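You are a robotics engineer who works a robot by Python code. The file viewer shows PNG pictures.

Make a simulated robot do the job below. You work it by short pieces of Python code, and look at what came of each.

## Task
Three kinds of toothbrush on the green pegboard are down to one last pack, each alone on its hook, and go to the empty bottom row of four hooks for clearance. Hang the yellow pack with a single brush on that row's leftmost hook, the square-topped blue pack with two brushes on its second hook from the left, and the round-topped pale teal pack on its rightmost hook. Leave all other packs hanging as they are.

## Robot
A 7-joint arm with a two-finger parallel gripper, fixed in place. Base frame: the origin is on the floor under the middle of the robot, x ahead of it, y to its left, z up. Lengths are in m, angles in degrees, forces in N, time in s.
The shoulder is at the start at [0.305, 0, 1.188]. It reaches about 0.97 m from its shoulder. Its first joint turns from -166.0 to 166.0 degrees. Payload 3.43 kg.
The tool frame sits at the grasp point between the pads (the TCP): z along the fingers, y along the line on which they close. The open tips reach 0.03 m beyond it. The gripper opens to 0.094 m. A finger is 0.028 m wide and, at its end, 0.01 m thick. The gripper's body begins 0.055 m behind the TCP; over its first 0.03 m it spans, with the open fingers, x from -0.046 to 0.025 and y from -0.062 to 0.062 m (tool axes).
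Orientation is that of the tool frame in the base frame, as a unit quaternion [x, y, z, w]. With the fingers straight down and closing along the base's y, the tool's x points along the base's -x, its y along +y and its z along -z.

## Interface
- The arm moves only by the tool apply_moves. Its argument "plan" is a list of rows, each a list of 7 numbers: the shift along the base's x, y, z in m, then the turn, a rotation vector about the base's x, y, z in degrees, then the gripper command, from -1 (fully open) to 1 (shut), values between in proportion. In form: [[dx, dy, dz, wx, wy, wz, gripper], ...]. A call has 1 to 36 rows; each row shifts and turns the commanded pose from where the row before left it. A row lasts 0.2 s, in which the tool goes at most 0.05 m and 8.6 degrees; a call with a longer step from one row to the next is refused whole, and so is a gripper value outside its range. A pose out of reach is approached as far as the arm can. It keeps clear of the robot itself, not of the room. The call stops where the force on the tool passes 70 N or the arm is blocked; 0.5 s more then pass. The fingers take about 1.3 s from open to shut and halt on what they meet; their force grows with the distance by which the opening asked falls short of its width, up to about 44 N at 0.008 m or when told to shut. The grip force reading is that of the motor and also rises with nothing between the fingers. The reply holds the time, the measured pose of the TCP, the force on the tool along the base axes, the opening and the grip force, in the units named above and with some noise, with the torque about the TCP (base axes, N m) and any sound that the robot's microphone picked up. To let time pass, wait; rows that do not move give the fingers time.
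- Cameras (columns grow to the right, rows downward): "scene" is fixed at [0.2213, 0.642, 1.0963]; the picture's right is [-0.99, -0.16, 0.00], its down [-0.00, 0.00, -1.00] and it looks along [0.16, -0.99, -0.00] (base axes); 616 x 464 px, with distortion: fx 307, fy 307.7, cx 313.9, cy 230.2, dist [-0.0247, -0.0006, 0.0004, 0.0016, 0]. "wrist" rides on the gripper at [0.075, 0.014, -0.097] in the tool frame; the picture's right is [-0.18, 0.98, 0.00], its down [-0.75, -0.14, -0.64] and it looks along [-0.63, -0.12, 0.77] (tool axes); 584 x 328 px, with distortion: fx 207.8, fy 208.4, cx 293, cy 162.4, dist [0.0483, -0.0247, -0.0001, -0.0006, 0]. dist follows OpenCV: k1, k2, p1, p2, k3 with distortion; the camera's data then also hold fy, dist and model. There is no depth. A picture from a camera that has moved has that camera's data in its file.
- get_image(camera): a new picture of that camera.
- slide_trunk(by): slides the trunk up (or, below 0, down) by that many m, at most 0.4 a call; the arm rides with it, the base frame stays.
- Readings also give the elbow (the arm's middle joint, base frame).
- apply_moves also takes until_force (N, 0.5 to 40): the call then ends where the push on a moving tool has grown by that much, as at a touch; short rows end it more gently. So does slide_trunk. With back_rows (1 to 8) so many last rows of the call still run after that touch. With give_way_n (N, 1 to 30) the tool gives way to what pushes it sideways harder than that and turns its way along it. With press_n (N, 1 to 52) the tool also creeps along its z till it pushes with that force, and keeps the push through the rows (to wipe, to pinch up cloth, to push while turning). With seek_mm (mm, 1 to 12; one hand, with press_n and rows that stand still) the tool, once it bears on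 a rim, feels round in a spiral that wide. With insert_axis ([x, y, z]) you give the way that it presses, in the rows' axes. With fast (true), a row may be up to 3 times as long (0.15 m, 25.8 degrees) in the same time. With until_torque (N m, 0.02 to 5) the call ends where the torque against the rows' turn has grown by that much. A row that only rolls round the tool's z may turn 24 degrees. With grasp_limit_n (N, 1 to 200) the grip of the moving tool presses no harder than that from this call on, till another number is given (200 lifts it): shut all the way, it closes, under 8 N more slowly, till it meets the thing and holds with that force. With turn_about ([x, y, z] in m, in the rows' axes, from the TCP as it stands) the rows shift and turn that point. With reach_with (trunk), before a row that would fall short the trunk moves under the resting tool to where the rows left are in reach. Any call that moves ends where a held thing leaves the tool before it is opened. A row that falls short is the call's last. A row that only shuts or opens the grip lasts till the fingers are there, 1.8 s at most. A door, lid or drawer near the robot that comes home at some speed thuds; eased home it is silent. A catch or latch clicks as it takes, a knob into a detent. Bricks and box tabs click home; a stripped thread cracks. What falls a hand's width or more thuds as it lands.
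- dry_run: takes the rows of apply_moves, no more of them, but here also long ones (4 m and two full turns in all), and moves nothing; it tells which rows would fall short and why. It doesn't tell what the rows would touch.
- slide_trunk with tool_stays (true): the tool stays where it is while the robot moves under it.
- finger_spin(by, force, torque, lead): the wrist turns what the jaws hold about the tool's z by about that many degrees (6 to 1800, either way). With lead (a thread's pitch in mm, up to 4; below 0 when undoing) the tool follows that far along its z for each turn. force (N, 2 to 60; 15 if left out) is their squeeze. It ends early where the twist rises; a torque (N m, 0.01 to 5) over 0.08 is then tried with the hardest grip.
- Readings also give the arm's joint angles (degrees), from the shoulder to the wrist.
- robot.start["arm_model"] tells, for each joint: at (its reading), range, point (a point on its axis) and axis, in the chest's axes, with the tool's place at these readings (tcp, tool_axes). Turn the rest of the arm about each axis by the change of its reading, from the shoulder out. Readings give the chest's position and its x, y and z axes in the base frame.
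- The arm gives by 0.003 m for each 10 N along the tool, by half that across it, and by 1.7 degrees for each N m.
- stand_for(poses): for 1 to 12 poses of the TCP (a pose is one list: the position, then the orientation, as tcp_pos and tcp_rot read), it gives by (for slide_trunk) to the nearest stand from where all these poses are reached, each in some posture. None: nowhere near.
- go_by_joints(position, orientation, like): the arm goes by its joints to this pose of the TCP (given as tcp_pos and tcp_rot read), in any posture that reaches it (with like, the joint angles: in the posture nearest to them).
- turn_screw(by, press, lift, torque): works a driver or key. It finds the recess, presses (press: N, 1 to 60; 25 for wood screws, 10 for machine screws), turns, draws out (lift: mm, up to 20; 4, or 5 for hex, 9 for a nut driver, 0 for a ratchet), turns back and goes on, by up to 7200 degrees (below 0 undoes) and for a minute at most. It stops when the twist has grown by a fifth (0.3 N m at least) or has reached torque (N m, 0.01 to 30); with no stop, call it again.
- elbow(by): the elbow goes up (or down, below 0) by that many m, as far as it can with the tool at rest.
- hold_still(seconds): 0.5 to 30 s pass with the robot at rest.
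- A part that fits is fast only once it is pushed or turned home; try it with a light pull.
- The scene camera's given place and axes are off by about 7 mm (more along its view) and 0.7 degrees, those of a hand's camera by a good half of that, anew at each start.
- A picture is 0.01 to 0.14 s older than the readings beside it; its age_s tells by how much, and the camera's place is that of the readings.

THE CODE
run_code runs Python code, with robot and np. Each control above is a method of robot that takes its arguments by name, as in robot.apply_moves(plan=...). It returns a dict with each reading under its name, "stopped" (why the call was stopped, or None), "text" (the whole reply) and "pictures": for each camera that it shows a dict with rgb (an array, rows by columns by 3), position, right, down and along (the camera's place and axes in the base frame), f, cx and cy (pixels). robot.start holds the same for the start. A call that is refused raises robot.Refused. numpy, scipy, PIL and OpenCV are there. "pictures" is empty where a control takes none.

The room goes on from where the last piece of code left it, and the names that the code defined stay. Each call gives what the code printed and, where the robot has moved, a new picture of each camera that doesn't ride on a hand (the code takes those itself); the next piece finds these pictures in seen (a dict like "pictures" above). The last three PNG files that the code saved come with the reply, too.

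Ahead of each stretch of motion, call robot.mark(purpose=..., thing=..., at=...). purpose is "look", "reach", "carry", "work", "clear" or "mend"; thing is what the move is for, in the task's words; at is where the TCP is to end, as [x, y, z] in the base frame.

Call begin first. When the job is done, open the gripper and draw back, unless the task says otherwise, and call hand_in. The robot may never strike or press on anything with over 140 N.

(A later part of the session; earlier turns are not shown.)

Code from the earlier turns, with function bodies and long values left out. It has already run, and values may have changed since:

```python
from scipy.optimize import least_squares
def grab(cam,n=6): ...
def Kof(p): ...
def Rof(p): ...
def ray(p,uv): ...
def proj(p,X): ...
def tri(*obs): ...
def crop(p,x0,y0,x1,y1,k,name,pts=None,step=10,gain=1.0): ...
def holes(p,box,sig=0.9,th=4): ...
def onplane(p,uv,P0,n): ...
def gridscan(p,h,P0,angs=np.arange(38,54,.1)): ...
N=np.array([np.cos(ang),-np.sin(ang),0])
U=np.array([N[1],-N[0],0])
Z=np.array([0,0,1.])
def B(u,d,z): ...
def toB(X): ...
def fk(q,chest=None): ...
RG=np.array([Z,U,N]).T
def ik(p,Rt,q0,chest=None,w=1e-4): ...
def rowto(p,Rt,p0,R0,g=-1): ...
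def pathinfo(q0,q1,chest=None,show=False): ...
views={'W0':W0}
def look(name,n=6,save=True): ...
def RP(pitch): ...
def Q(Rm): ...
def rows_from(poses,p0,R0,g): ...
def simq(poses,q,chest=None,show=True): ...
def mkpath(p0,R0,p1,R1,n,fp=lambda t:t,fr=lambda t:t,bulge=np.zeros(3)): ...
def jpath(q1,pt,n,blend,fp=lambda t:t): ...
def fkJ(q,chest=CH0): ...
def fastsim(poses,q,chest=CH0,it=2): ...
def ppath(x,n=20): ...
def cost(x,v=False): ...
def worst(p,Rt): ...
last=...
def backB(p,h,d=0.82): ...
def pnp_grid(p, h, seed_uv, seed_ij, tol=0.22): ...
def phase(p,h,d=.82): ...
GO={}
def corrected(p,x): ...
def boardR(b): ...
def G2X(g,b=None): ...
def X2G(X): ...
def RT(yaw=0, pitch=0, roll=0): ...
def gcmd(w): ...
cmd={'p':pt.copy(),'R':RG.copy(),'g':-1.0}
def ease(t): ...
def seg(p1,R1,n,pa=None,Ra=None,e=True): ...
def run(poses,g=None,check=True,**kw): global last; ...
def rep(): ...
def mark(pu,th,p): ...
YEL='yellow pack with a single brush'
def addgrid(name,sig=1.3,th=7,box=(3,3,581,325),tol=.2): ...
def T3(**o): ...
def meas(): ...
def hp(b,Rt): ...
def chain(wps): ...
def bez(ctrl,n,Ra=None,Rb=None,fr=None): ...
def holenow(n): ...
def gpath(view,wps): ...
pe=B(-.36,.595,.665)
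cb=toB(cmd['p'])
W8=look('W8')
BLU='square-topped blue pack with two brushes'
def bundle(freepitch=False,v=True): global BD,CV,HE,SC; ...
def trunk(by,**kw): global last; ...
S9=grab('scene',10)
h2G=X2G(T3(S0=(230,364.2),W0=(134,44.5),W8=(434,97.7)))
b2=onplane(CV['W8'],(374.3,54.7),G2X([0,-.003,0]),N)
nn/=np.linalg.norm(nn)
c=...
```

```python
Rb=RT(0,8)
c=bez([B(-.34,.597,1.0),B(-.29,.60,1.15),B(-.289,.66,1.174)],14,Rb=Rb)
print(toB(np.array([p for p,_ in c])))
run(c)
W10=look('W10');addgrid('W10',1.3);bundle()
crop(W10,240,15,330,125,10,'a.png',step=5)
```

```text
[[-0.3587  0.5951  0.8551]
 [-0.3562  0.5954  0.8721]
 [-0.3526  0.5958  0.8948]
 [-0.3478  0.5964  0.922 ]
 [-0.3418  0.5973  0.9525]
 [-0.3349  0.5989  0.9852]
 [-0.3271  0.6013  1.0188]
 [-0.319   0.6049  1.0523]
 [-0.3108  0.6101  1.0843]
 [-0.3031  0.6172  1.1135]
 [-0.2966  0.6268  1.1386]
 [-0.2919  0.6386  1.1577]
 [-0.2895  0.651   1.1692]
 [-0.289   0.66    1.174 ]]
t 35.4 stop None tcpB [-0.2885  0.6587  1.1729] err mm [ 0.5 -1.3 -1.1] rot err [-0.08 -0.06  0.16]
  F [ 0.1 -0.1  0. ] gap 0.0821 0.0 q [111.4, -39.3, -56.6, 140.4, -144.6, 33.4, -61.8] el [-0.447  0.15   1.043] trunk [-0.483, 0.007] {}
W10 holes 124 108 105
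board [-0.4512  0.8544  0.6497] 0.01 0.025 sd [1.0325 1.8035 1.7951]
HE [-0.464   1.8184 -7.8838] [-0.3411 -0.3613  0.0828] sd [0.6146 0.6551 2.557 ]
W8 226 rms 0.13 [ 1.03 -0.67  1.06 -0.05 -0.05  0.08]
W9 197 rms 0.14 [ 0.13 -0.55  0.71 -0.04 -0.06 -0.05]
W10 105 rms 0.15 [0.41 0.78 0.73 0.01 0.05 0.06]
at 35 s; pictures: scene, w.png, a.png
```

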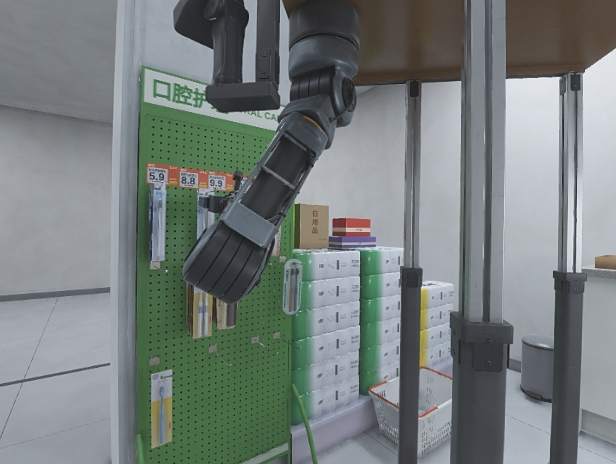

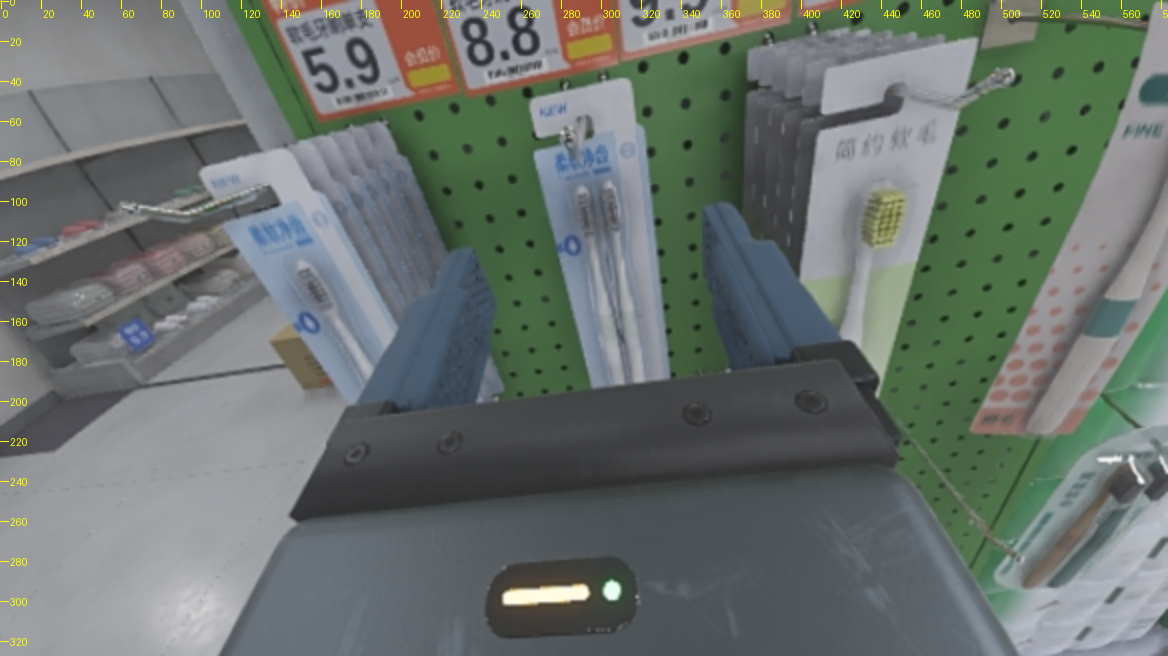

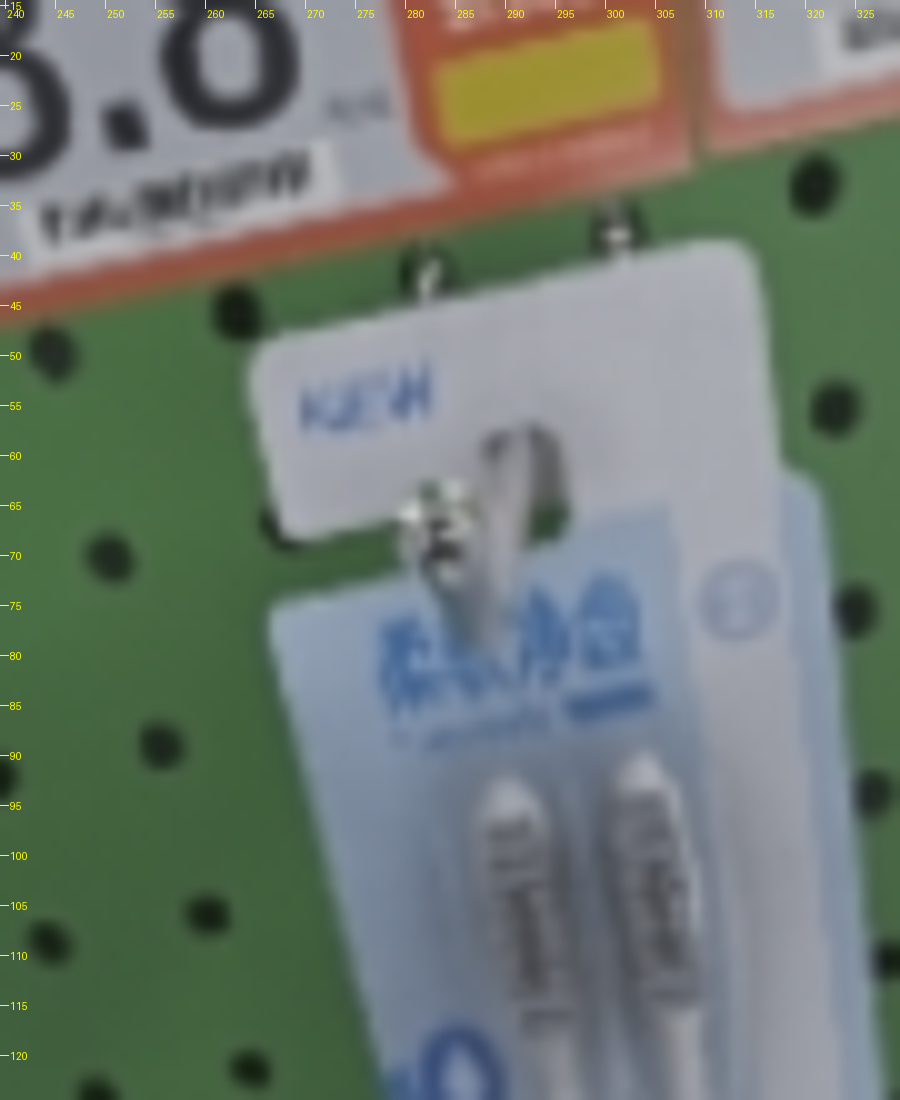

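```python
print('logo');lg=T3(S0=(199.8,211),W0=(9,196.7),W10=(285.5,122.3));bl=T3(S0=(195.8,254.8),W0=(76.5,149.3),W1=(399.3,19.7));br=T3(S0=(213,254),W0=(45.5,137.3))
nb=np.cross(br-bl,lg-bl);nb/=np.linalg.norm(nb);nb*=np.sign(nb@N);print('normal',toB(nb))
for k,uv in {'TL':(263.7,49),'TR':(315,37.3),'L':(266.3,77),'R':(321.7,65),'L2':(276.3,120),'R2':(326.7,110),'ht':(291,57),'hb':(292.7,69),'hr':(296.2,62),'hl':(287,61)}.items(): print(k,toB(onplane(CV['W10'],uv,lg,nb)))
print('ball');bt=T3(S0=(214.3,188.3),W10=(283.2,68));print(X2G(bt))
for d in (-.16,-.17,-.18): 
    X=onplane(CV['W10'],(283.2,68),G2X([0,d,0]),N);print(X2G(X),proj(CV['S0'],X))
print('top1',X2G(T3(S0=(162,181),W0=(62,236.5),W10=(64.5,103.5))))
print('cam',toB(CV['W10']['position']))
S10=grab('scene',10);crop(S10,190,160,270,240,12,'b.png',[proj(CV['S0'],cmd['p']+cmd['R']@np.array(t)) for t in [(.075,.014,-.097),(.05,.014,-.097),(.05,.014,-.12),(.05,0,-.075),(0,0,0)]],gain=1.4)
```

```text
logo
   [-0.3093  0.7866  1.1435] [-0.1  0.2 -0.1  0.1 -0.   0.1]
   [-0.3169  0.7926  0.9929] [ 0.6  0.1  0.2  0.  -0.1 -0.1]
   [-0.2593  0.7909  0.9944] [ 0.1 -0.   0.   0. ]
normal [0.0276 0.9989 0.0384]
TL [-0.3145  0.7836  1.2244]
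TR [-0.2625  0.7821  1.2248]
L [-0.3189  0.7847  1.1984]
R [-0.2587  0.783   1.1994]
L2 [-0.3198  0.7867  1.1484]
R2 [-0.2581  0.7849  1.1506]
ht [-0.2887  0.7833  1.2125]
hb [-0.2891  0.7838  1.2011]
hr [-0.2843  0.7834  1.207 ]
hl [-0.2935  0.7836  1.2096]
ball
   [-0.2899  0.696   1.2154] [-0.1 -0.2  0.   0. ]
[ 0.1612 -0.1584  0.5656]
[ 0.1614 -0.16    0.5659] [214.426  188.0231]
[ 0.1624 -0.17    0.5672] [215.7658 187.328 ]
[ 0.1634 -0.18    0.5685] [217.1264 186.6222]
   [-0.4459  0.6876  1.221 ] [ 0.6  0.2 -0.   0.6 -0.   0.3]
top1 [ 0.0053 -0.1668  0.5712]
cam [-0.2746  0.5442  1.2353]
at 35 s; pictures: b.png
```

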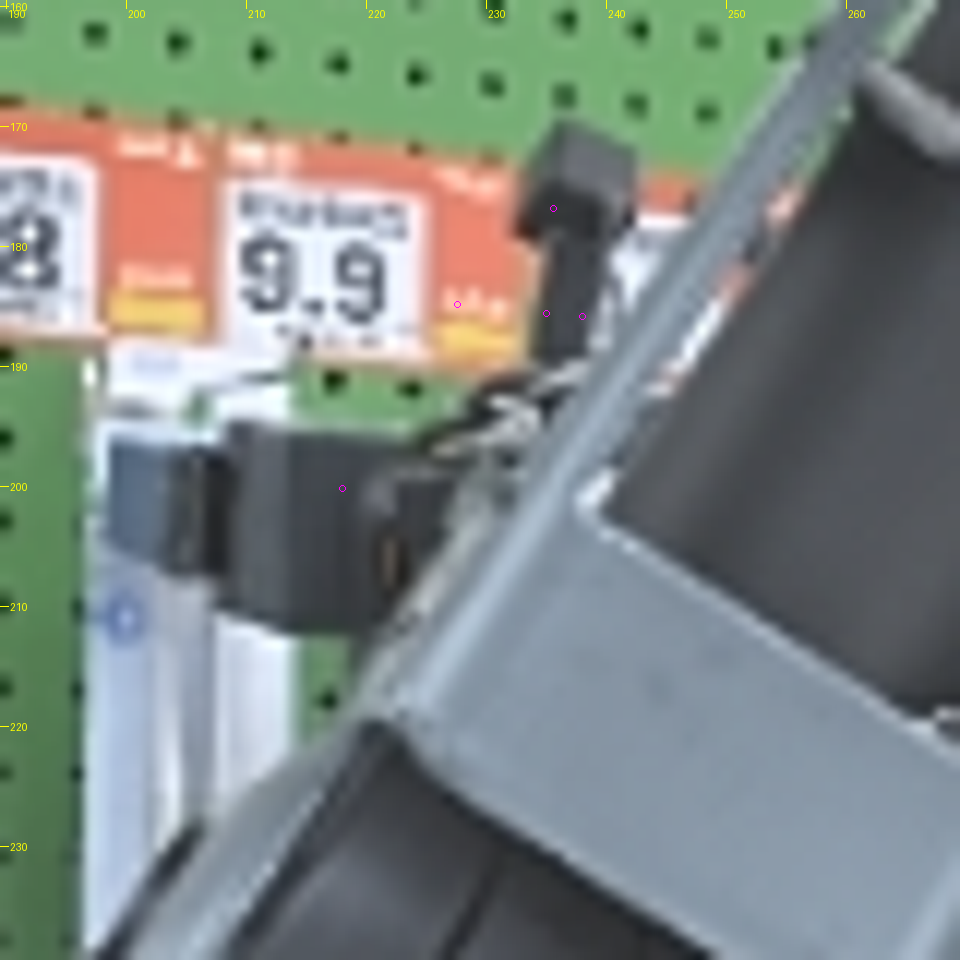

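```python
Rb=RT(-1,8);pg=B(-.2895,.7725,1.174)
mark('reach',BLU,pg)
c=seg(pg,Rb,8)
run(c+[c[-1]],g=[cmd['g']]*8+[1.0],grasp_limit_n=8)
W11=look('W11');addgrid('W11',2.0);bundle()
crop(W11,215,40,350,170,8,'a.png',step=5)
```

```text
t 39.2 stop None tcpB [-0.2875  0.7707  1.173 ] err mm [ 2.  -1.8 -1. ] rot err [ 0.01 -0.2  -0.17]
  F [-0.  -1.1  1.1] gap 0.0593 5.9 q [136.8, -36.0, -80.0, 125.0, -150.6, 32.2, -60.2] el [-0.444  0.263  1.039] trunk [-0.483, 0.007] {}
W11 holes 64 27 26
board [-0.4509  0.8537  0.6504] 0.01 0.025 sd [0.9791 1.6937 1.6626]
HE [-0.317   1.8025 -8.8238] [-0.3372 -0.3646  0.0818] sd [0.6022 0.642  2.3772]
W9 197 rms 0.14 [ 0.07 -0.65  0.64 -0.04 -0.06 -0.05]
W10 105 rms 0.15 [0.34 0.56 0.69 0.   0.05 0.06]
W11 26 rms 0.19 [ 0.78  1.01  0.64  0.03 -0.03 -0.  ]
at 39 s; pictures: scene, w.png, a.png
```

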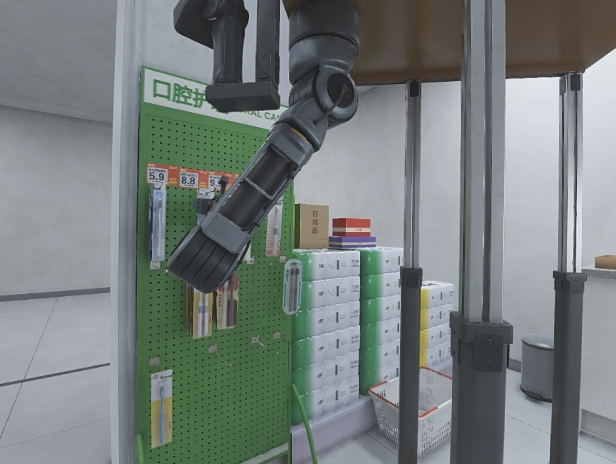

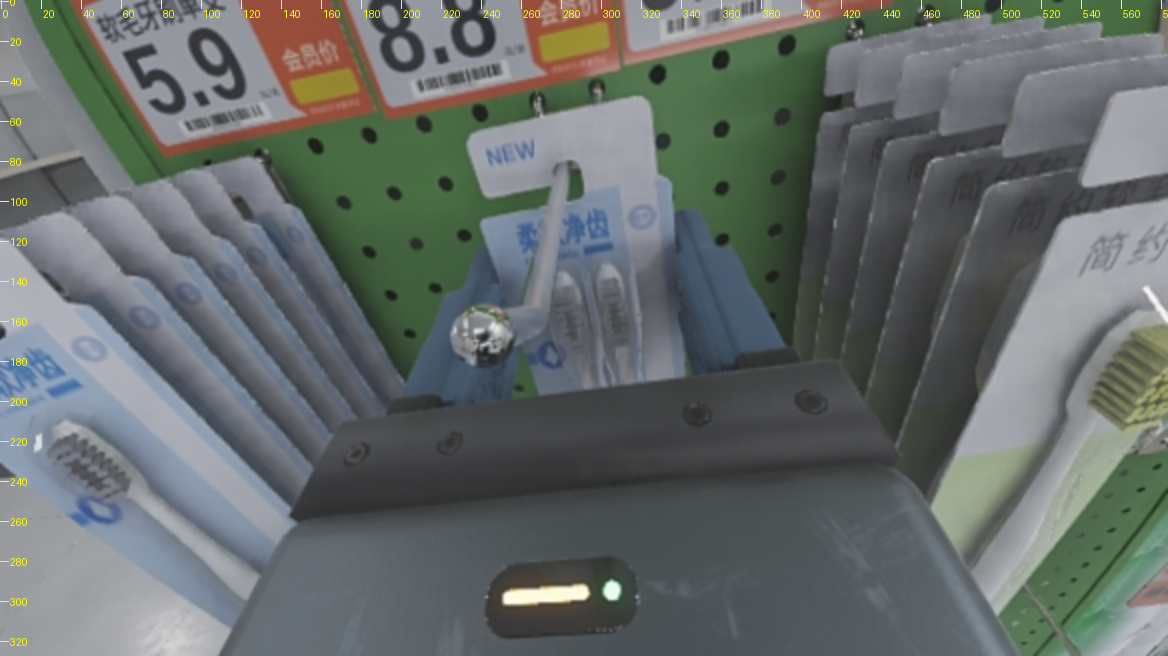

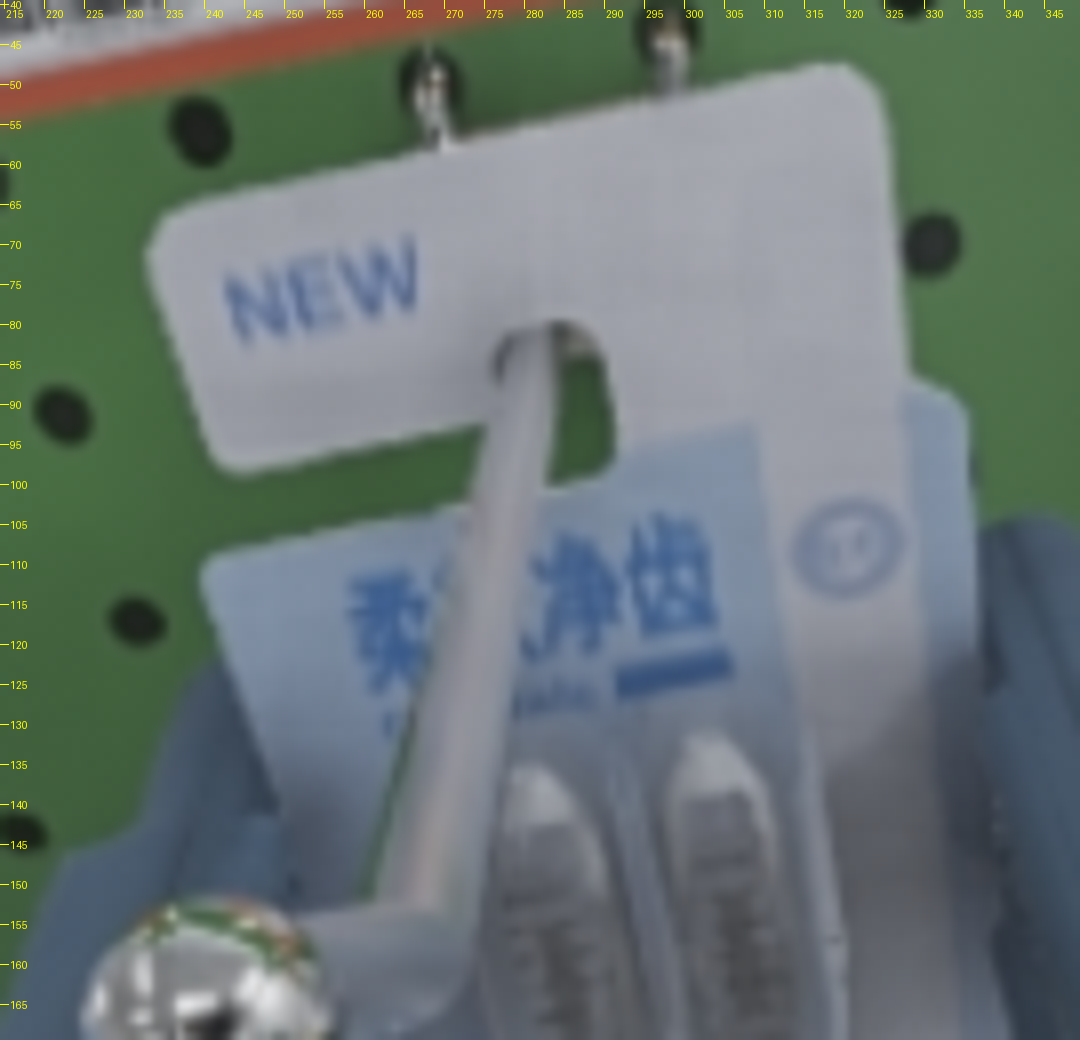

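```python
print('ball');bt=T3(S0=(214.3,188.3),W10=(283.2,68),W11=(240.5,167.5));btG=X2G(bt);print(btG,'dia',32/208*(bt-CV['W11']['position'])@CV['W11']['along'])
bb=G2X([.1626,-.003,23*.025-.0172]);nn=np.cross(bt-bb,Z);nn/=np.linalg.norm(nn)
for uv in [(266,159.5),(272.5,125),(280.3,85)]: print('wire',X2G(onplane(CV['W11'],uv,bb,nn)))
print('bend',X2G(T3(W10=(287.3,77.5),W11=(266,159.5))))
lg=T3(S0=(199.8,211),W0=(9,196.7),W10=(285.5,122.3))
print('stamp',X2G(T3(W10=(313.3,74.5),W11=(320.3,108))),'TL',X2G(T3(W10=(263.7,49),W11=(230.3,66.5))),'TR',X2G(T3(W10=(315,37.3),W11=(324.5,45.5))))
for k,uv in {'TL':(230.3,66.5),'TR':(324.5,45.5),'L':(239.5,112),'R':(335.5,94),'ht':(282.3,79.7),'hb':(284.5,100),'hc':(283.2,90.2),'hr':(291,89),'hl':(275.7,87)}.items(): print(k,X2G(onplane(CV['W11'],uv,lg,nb)))
HC=Rof(CV['W11']).T@(onplane(CV['W11'],(283.3,90.2),lg,nb)-CV['W11']['position'])
```

```text
ball
   [-0.289   0.6862  1.2171] [ 1.1 -0.7 -0.2  0.4  0.  -0.1]
[ 0.162  -0.1676  0.5666] dia 0.005742220550737094
wire [ 0.162  -0.1499  0.5573]
wire [ 0.1621 -0.1285  0.5587]
wire [ 0.1623 -0.0771  0.5613]
   [-0.2886  0.7027  1.2084] [ 0.4  0.1 -0.1 -0. ]
bend [ 0.1623 -0.151   0.558 ]
   [-0.3091  0.7859  1.1442] [-0.1  0.2 -0.1  0.1 -0.   0.1]
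   [-0.2679  0.7836  1.1926] [ 0.3 -0.1 -0.2  0.1]
   [-0.3138  0.7801  1.2253] [-0.  -0.1  0.   0. ]
   [-0.2622  0.7797  1.2258] [ 0.1 -0.2 -0.1  0.1]
stamp [ 0.183  -0.0702  0.5421] TL [ 0.1371 -0.0736  0.5748] TR [ 0.1887 -0.074   0.5753]
TL [ 0.1362 -0.0708  0.5746]
TR [ 0.1889 -0.0723  0.5753]
L [ 0.1325 -0.0697  0.5486]
R [ 0.1929 -0.0714  0.5492]
ht [ 0.1634 -0.0711  0.5628]
hb [ 0.1622 -0.0706  0.5511]
hc [ 0.1627 -0.0709  0.5569]
hr [ 0.1674 -0.071   0.5568]
hl [ 0.1587 -0.0708  0.5595]
at 39 s; pictures: none, as the robot has not moved
```

```python
print('red top',backB(CV['W1'],(522,44.7),.705),backB(CV['W1'],(466,17.5),.835))
HC=Rof(CV['W11']).T@(onplane(CV['W11'],(283.3,90.2),G2X([0,-.0723,0]),N)-CV['W11']['position']);print(X2G(holenow('W11')))
assert backB(CV['W1'],(522,44.7),.705)[0,2]<.988
mark('carry',BLU,B(-.236,.72,.596))
run(gpath('W11',[((.1624,-.075,.5606),1),((.162,-.146,.5582),14)]),until_force=4)
W12=look('W12',n=3);addgrid('W12',1.5);bundle(v=False);hn=X2G(holenow('W12'));print('hole',hn)
crop(W12,250,60,320,130,14,'a.png',step=5)
if last['stopped'] is None and abs(hn[0]-.162)<.003 and abs(hn[2]-.558)<.004:
    run(gpath('W12',[((.162,-.150,.5584),1),((.162,-.1676,.5668),5),((.162,-.178,.569),2)]),until_force=4)
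    W13=look('W13');addgrid('W13',1.3);bundle(v=False);print('hole',X2G(holenow('W13')))
    crop(W13,250,60,320,130,14,'b.png',proj(CV['W13'],G2X(btG)),step=5)
```

```text
red top [[-0.2311  0.705   0.967 ]] [[-0.2087  0.835   0.9702]]
[ 0.1629 -0.0723  0.5573]
t 42.6 stop None tcpB [-0.2898  0.6966  1.1732] err mm [ 0.6 -2.2 -1.7] rot err [-0.16 -0.19 -0.09]
  F [-0.9 -0.1 -0.5] gap 0.0593 6.0 q [119.7, -37.7, -64.9, 135.4, -148.6, 32.5, -60.2] el [-0.448  0.185  1.037] trunk [-0.483, 0.007] {}
W12 holes 110 93 90
hole [ 0.1603 -0.1452  0.5575]
t 44.7 stop None tcpB [-0.2896  0.6641  1.1848] err mm [-0.9 -1.9 -1.7] rot err [-0.16 -0.19 -0.09]
  F [-0.1 -0.1  0.4] gap 0.0593 5.7 q [114.2, -40.1, -59.9, 140.8, -148.3, 34.0, -60.3] el [-0.456  0.162  1.046] trunk [-0.483, 0.007] {}
W13 holes 105 85 82
hole [ 0.1622 -0.1788  0.5684]
at 45 s; pictures: scene, a.png, w.png, b.png
```

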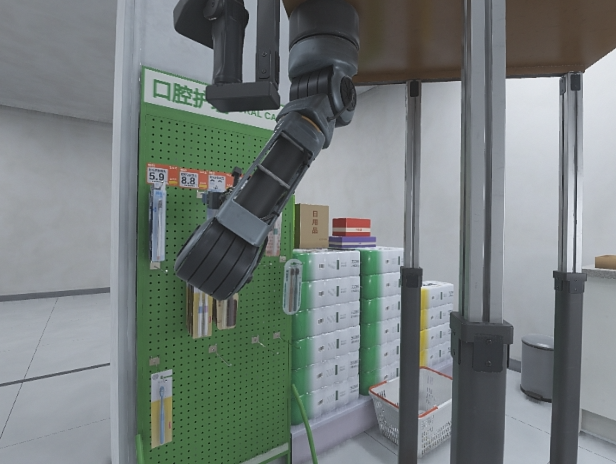

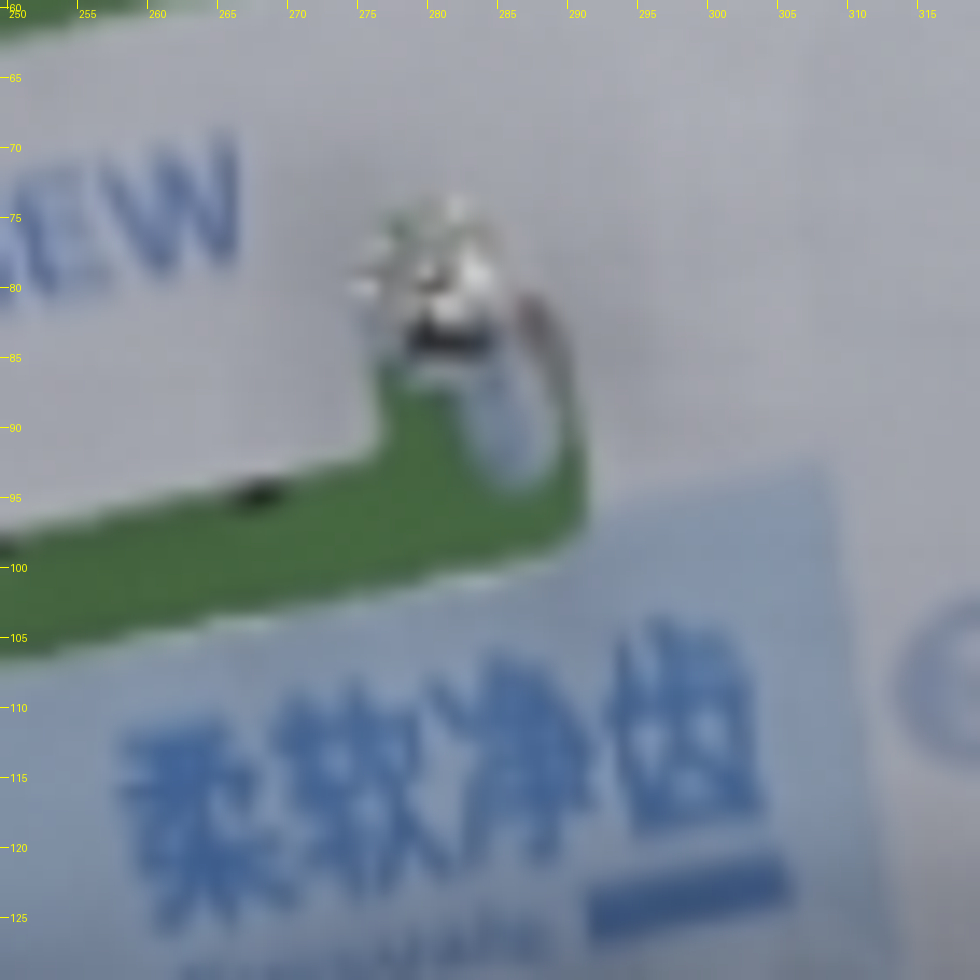

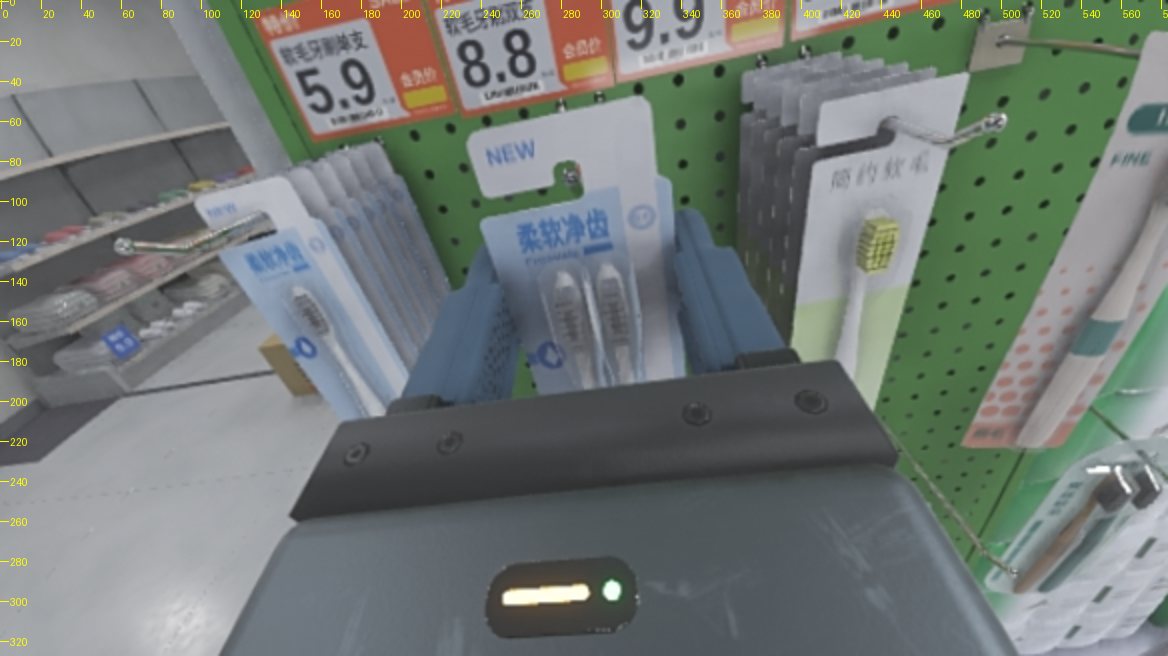

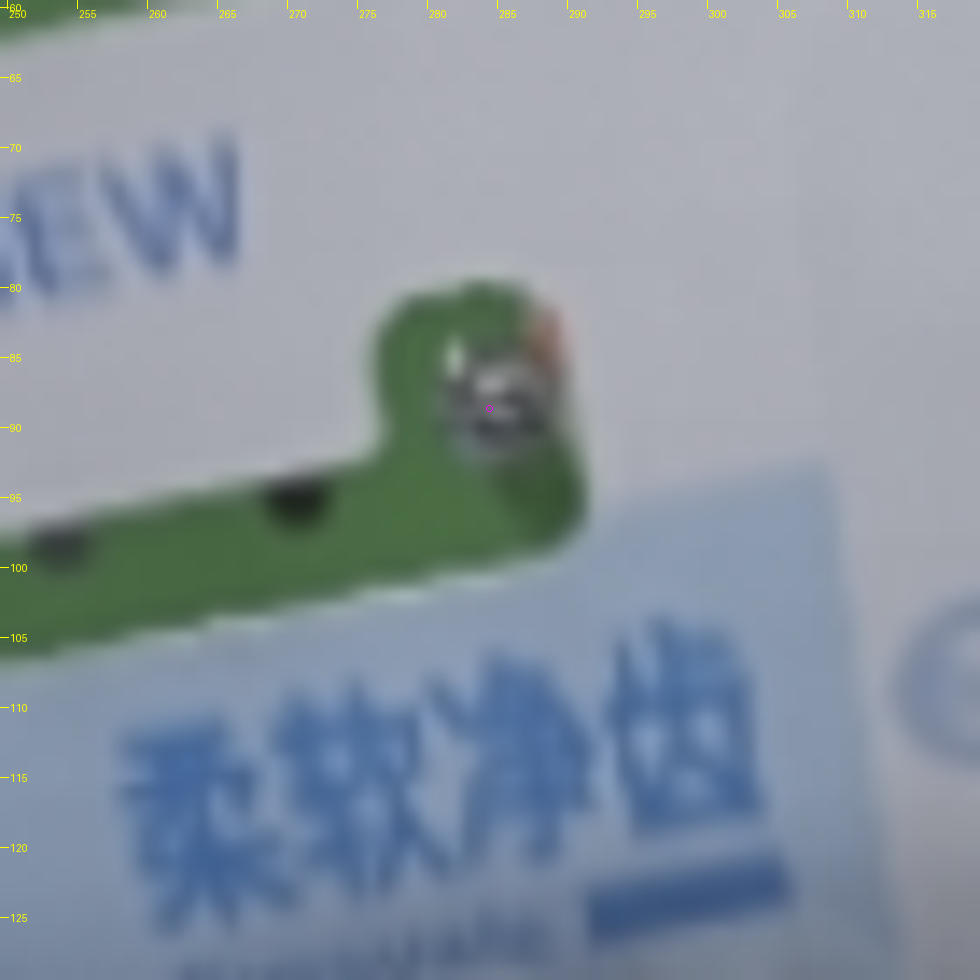

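```python
Rb2=RT(0,8)
HT=cmd['R'].T@(holenow('W13')-cmd['p']);print(HT)
pe=G2X(h2G)+B(0,-.055,.0115)-Rb2@HT;print(toB(pe))
c=bez([B(-.288,.612,1.18),B(-.28,.585,1.14),B(-.245,.605,1.0),pe+Z*.18],16,Rb=Rb2)
print(toB(np.array([p for p,_ in c])))
later=[(B(-.236,.72,.59+.18),Rb2),(B(-.236,.6,.59+.18),Rb2),(B(.06,.61,.94+.18),RG),(B(.06,.72,.915+.18),RG),(B(.06,.61,.93+.18),RG),(B(.036,.61,.61+.18),RG),(B(.036,.725,.59+.18),RG)]
t=robot.dry_run(plan=rows_from(c+later,cmd['p'],cmd['R'],1))['text'];print(t)
if 'every' in t:
    run(c);W14=look('W14',n=4,save=False);addgrid('W14',1.2)
    trunk(-.18)
    W15=look('W15');addgrid('W15',1.2);bundle();print('hole',X2G(holenow('W15')))
    crop(W15,240,35,340,125,10,'b.png',proj(CV['W15'],G2X(h2G)),step=5)
```

```text
[ 0.0303 -0.0004  0.0135]
[-0.2345  0.6109  0.6183]
[[-0.2885  0.656   1.1847]
 [-0.2874  0.6404  1.1789]
 [-0.2845  0.6238  1.1646]
 [-0.2797  0.6118  1.1411]
 [-0.2739  0.6052  1.1118]
 [-0.2677  0.6022  1.0791]
 [-0.2617  0.6014  1.0443]
 [-0.2561  0.602   1.0086]
 [-0.2509  0.6033  0.9727]
 [-0.2465  0.6049  0.9377]
 [-0.2428  0.6065  0.9045]
 [-0.2399  0.608   0.8741]
 [-0.2376  0.6091  0.8473]
 [-0.236   0.61    0.8251]
 [-0.235   0.6106  0.8084]
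 [-0.2345  0.6109  0.7983]]
every row is in reach
t 48.5 stop None tcpB [-0.2343  0.608   0.7958] err mm [ 0.2 -2.8 -2.5] rot err [-0.11  0.01  0.09]
  F [-0.4  0.4  0.1] gap 0.0593 6.2 q [100.8, -26.4, -25.5, 81.3, -49.0, 46.9, -149.9] el [-0.35   0.146  0.993] trunk [-0.483, 0.007] {}
W14 holes 167 117 116
t 51.3 stop None tcpB [-0.2343  0.6075  0.6156] err mm [ 0.2 -3.4 -2.7] rot err [-0.29  0.03  0.01]
  F [ 0.1 -0.1 -0.3] gap 0.0593 5.9 q [101.4, -26.8, -25.6, 81.7, -50.0, 47.0, -149.1] el [-0.349  0.148  0.812] trunk [-0.303, 0.187] {}
W15 holes 240 160 153
board [-0.4513  0.8545  0.6495] -0.0 0.025 sd [0.9146 1.5199 1.4397]
HE [-0.4691  1.9909 -7.5337] [-0.3258 -0.3557  0.0927] sd [0.5815 0.6159 2.0928]
W13 82 rms 0.14 [ 0.61  0.21  0.18 -0.03 -0.06 -0.02]
W14 116 rms 0.15 [-0.42 -0.62 -0.68  0.09  0.08  0.01]
W15 153 rms 0.12 [ 0.34 -0.43 -0.27  0.07  0.02  0.07]
hole [ 0.2167 -0.2346  0.0011]
at 51 s; pictures: scene, w.png, b.png
```

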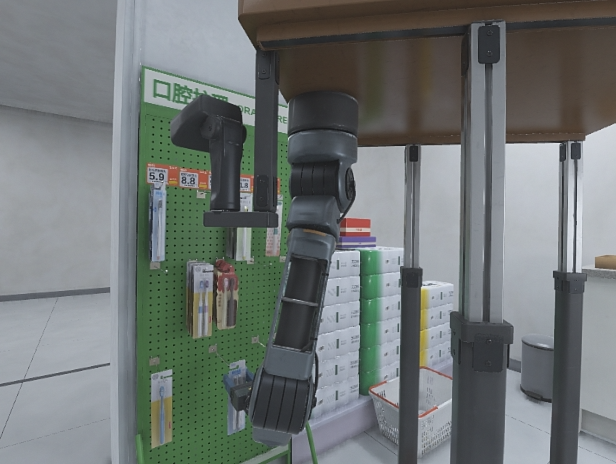

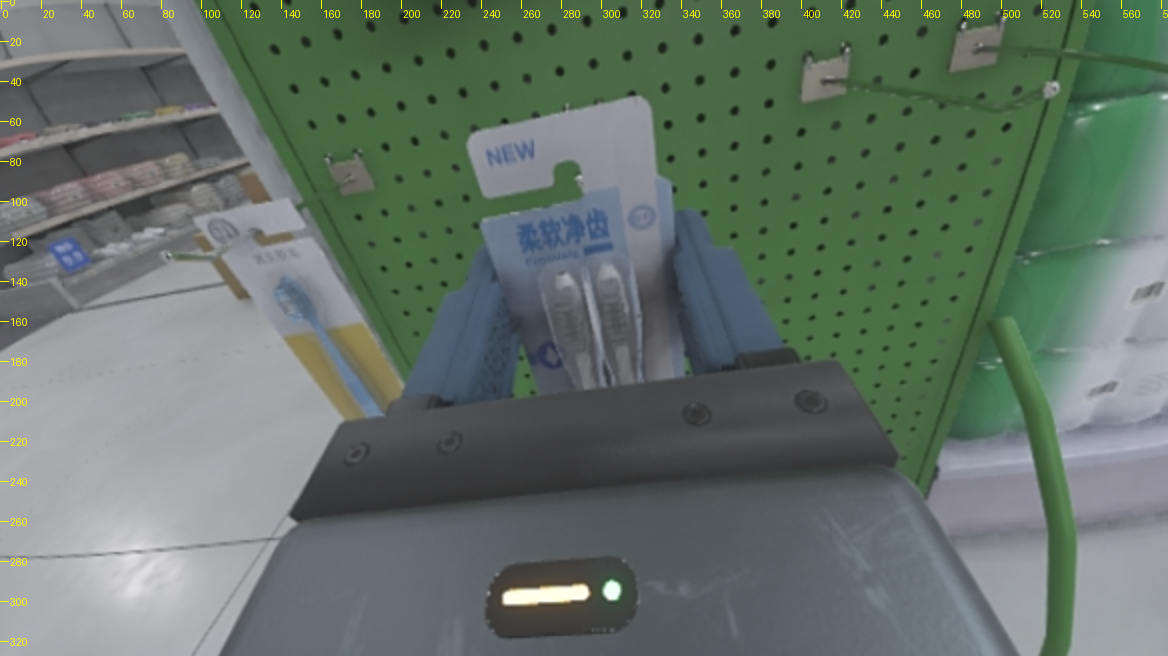

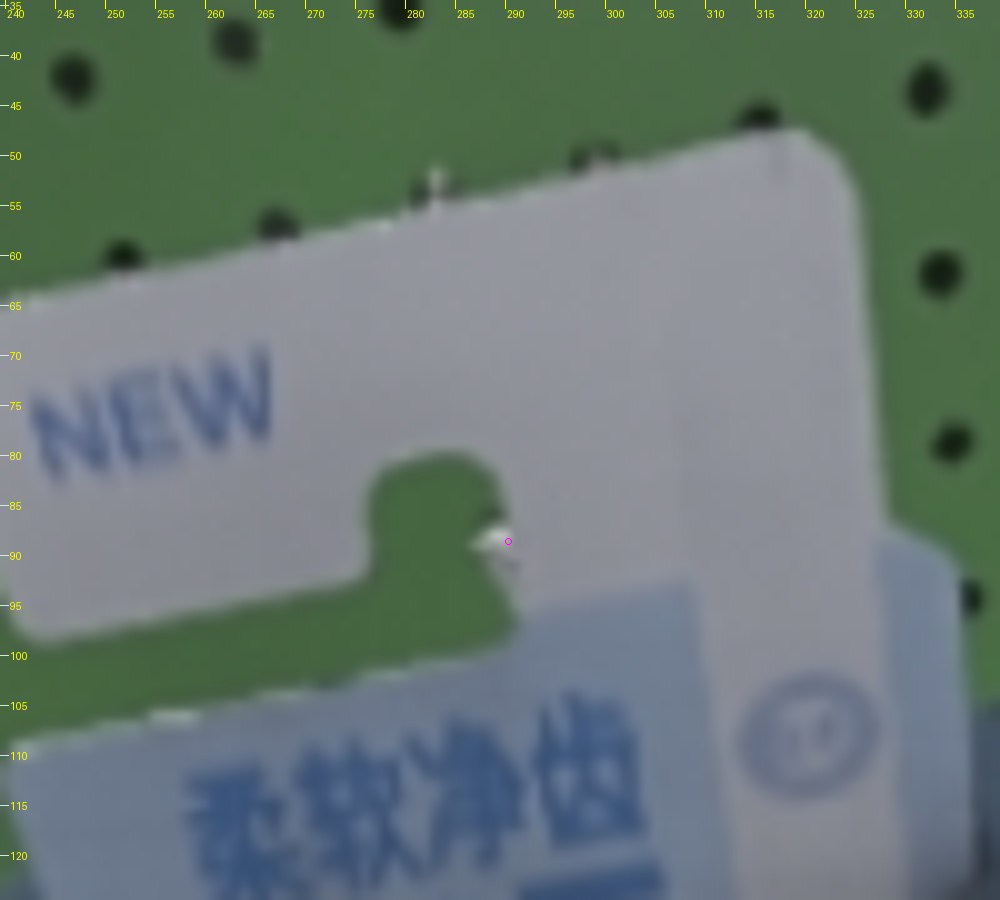

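```python
h2G=X2G(T3(S0=(230,364.2),W0=(134,44.5),W8=(434,97.7),W15=(290.6,89.7)));print(h2G)
dlt=G2X(h2G+[0,-.010,.0022])-holenow('W15')
run(seg(cmd['p']+dlt,cmd['R'],5))
W16=look('W16',save=False);addgrid('W16',1.3);bundle(v=False)
print('hole',X2G(holenow('W16')))
crop(W16,258,65,308,115,18,'a.png',[proj(CV['W16'],G2X(h2G))],step=5)
crop(W14,0,0,584,328,2,'w.png',step=20)
```

```text
[-0.2349  0.676   0.6376] [ 0.8 -0.1  0.4  0.1 -0.2  0.4  0.1 -0.4]
[ 0.2165 -0.1785 -0.0119]
t 52.8 stop None tcpB [-0.2356  0.6534  0.6028] err mm [-0.9 -3.6 -4.6] rot err [-0.39  0.08 -0.09]
  F [0.1 0.7 0.2] gap 0.0593 5.9 q [107.3, -20.9, -35.5, 74.5, -44.5, 44.4, -154.2] el [-0.325  0.183  0.8  ] trunk [-0.303, 0.187] {}
W16 holes 242 151 145
hole [ 0.2151 -0.1882 -0.0111]
at 53 s; pictures: scene, a.png, w.png
```

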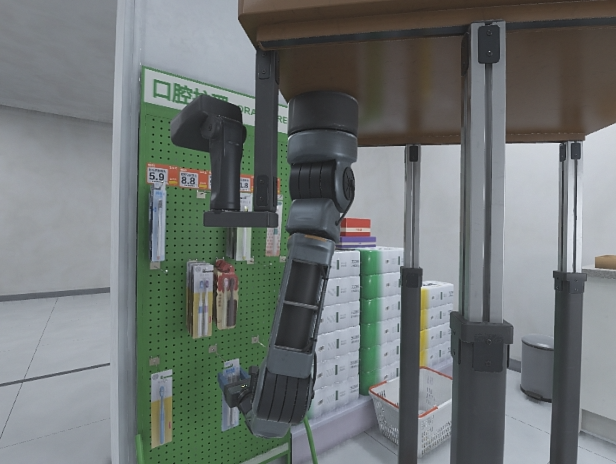

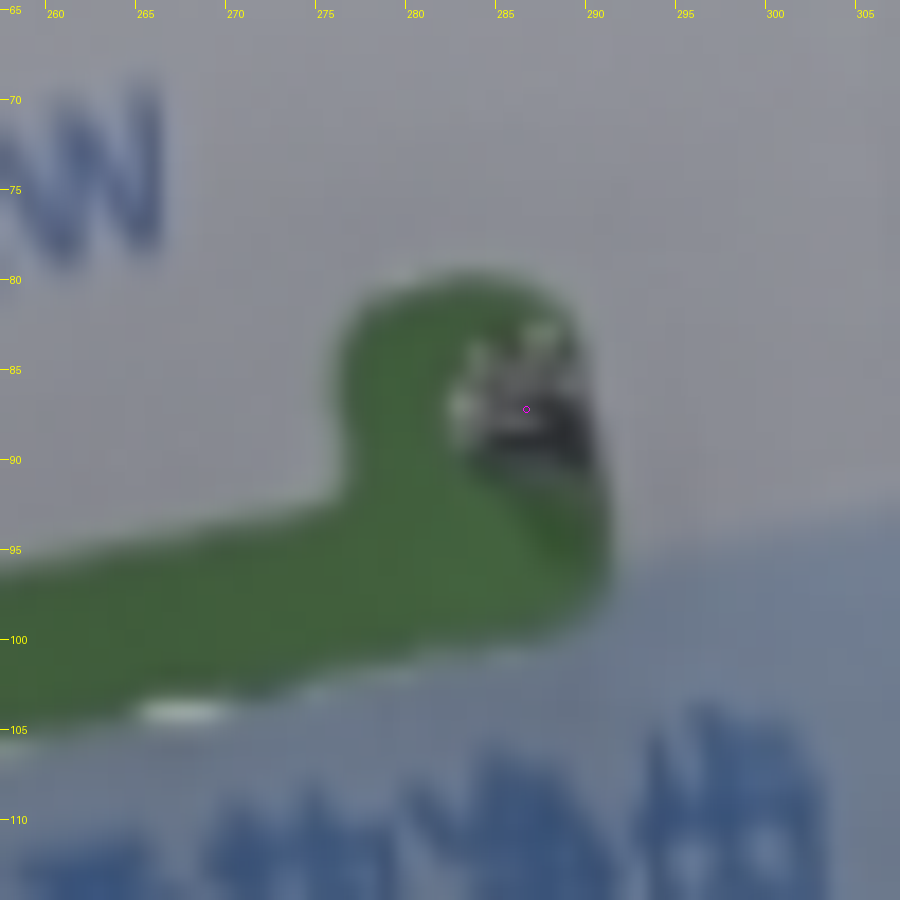

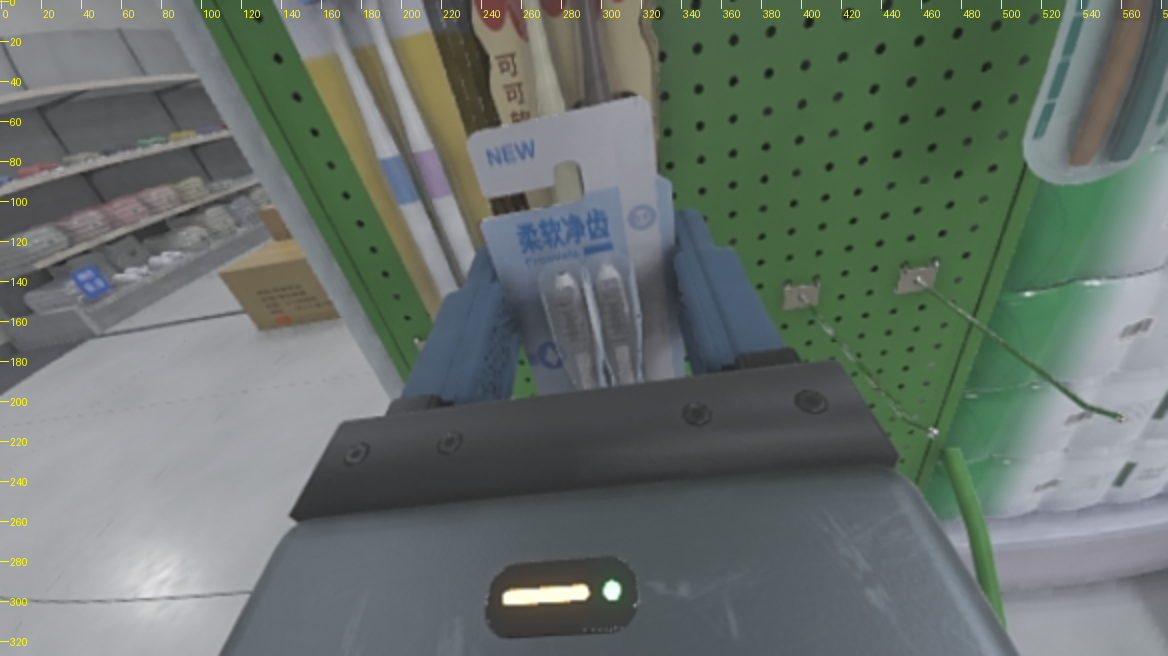

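```python
c=gpath('W16',[((.2168,-.184,-.0112),2),((.2168,-.178,-.0116),2),((.2164,-.159,-.0204),5),((.2162,-.150,-.0202),2)])
run(c,until_force=3)
W17=look('W17',n=3,save=False);addgrid('W17',1.5);bundle(v=False);hn=X2G(holenow('W17'));print('hole',hn)
crop(W17,250,55,320,125,14,'a.png',step=5)
if last['stopped'] is None and abs(hn[0]-.216)<.0025 and abs(hn[2]+.020)<.003:
    c=gpath('W17',[((.2157,-.127,-.0197),5),((.2156,-.124,-.0226),2)])
    mark('carry',BLU,c[-1][0])
    run(c,until_force=2.5)
    W18=look('W18');addgrid('W18',1.7);bundle(v=False);print('hole',X2G(holenow('W18')))
    crop(W18,240,55,330,145,11,'b.png',step=5)
```

```text
t 55.4 stop None tcpB [-0.2329  0.6914  0.5971] err mm [ 0.7 -3.7 -1.2] rot err [-0.25  0.15 -0.09]
  F [0.1 0.7 0.5] gap 0.0593 6.3 q [114.1, -15.5, -46.9, 68.0, -37.2, 42.6, -159.6] el [-0.302  0.215  0.793] trunk [-0.303, 0.187] {}
W17 holes 235 137 134
hole [ 0.2172 -0.1523 -0.0191]
t 57.9 stop None tcpB [-0.2359  0.7188  0.5925] err mm [-0.7 -4.6 -2.3] rot err [-0.32  0.1   0.09]
  F [ 0.4  0.6 -1.5] gap 0.0593 6.2 q [123.1, -11.1, -61.5, 62.9, -28.1, 41.0, -165.7] el [-0.279  0.236  0.787] trunk [-0.303, 0.187] {}
W18 holes 213 126 123
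hole [ 0.2155 -0.1223 -0.0229]
at 58 s; pictures: scene, a.png, w.png, b.png
```

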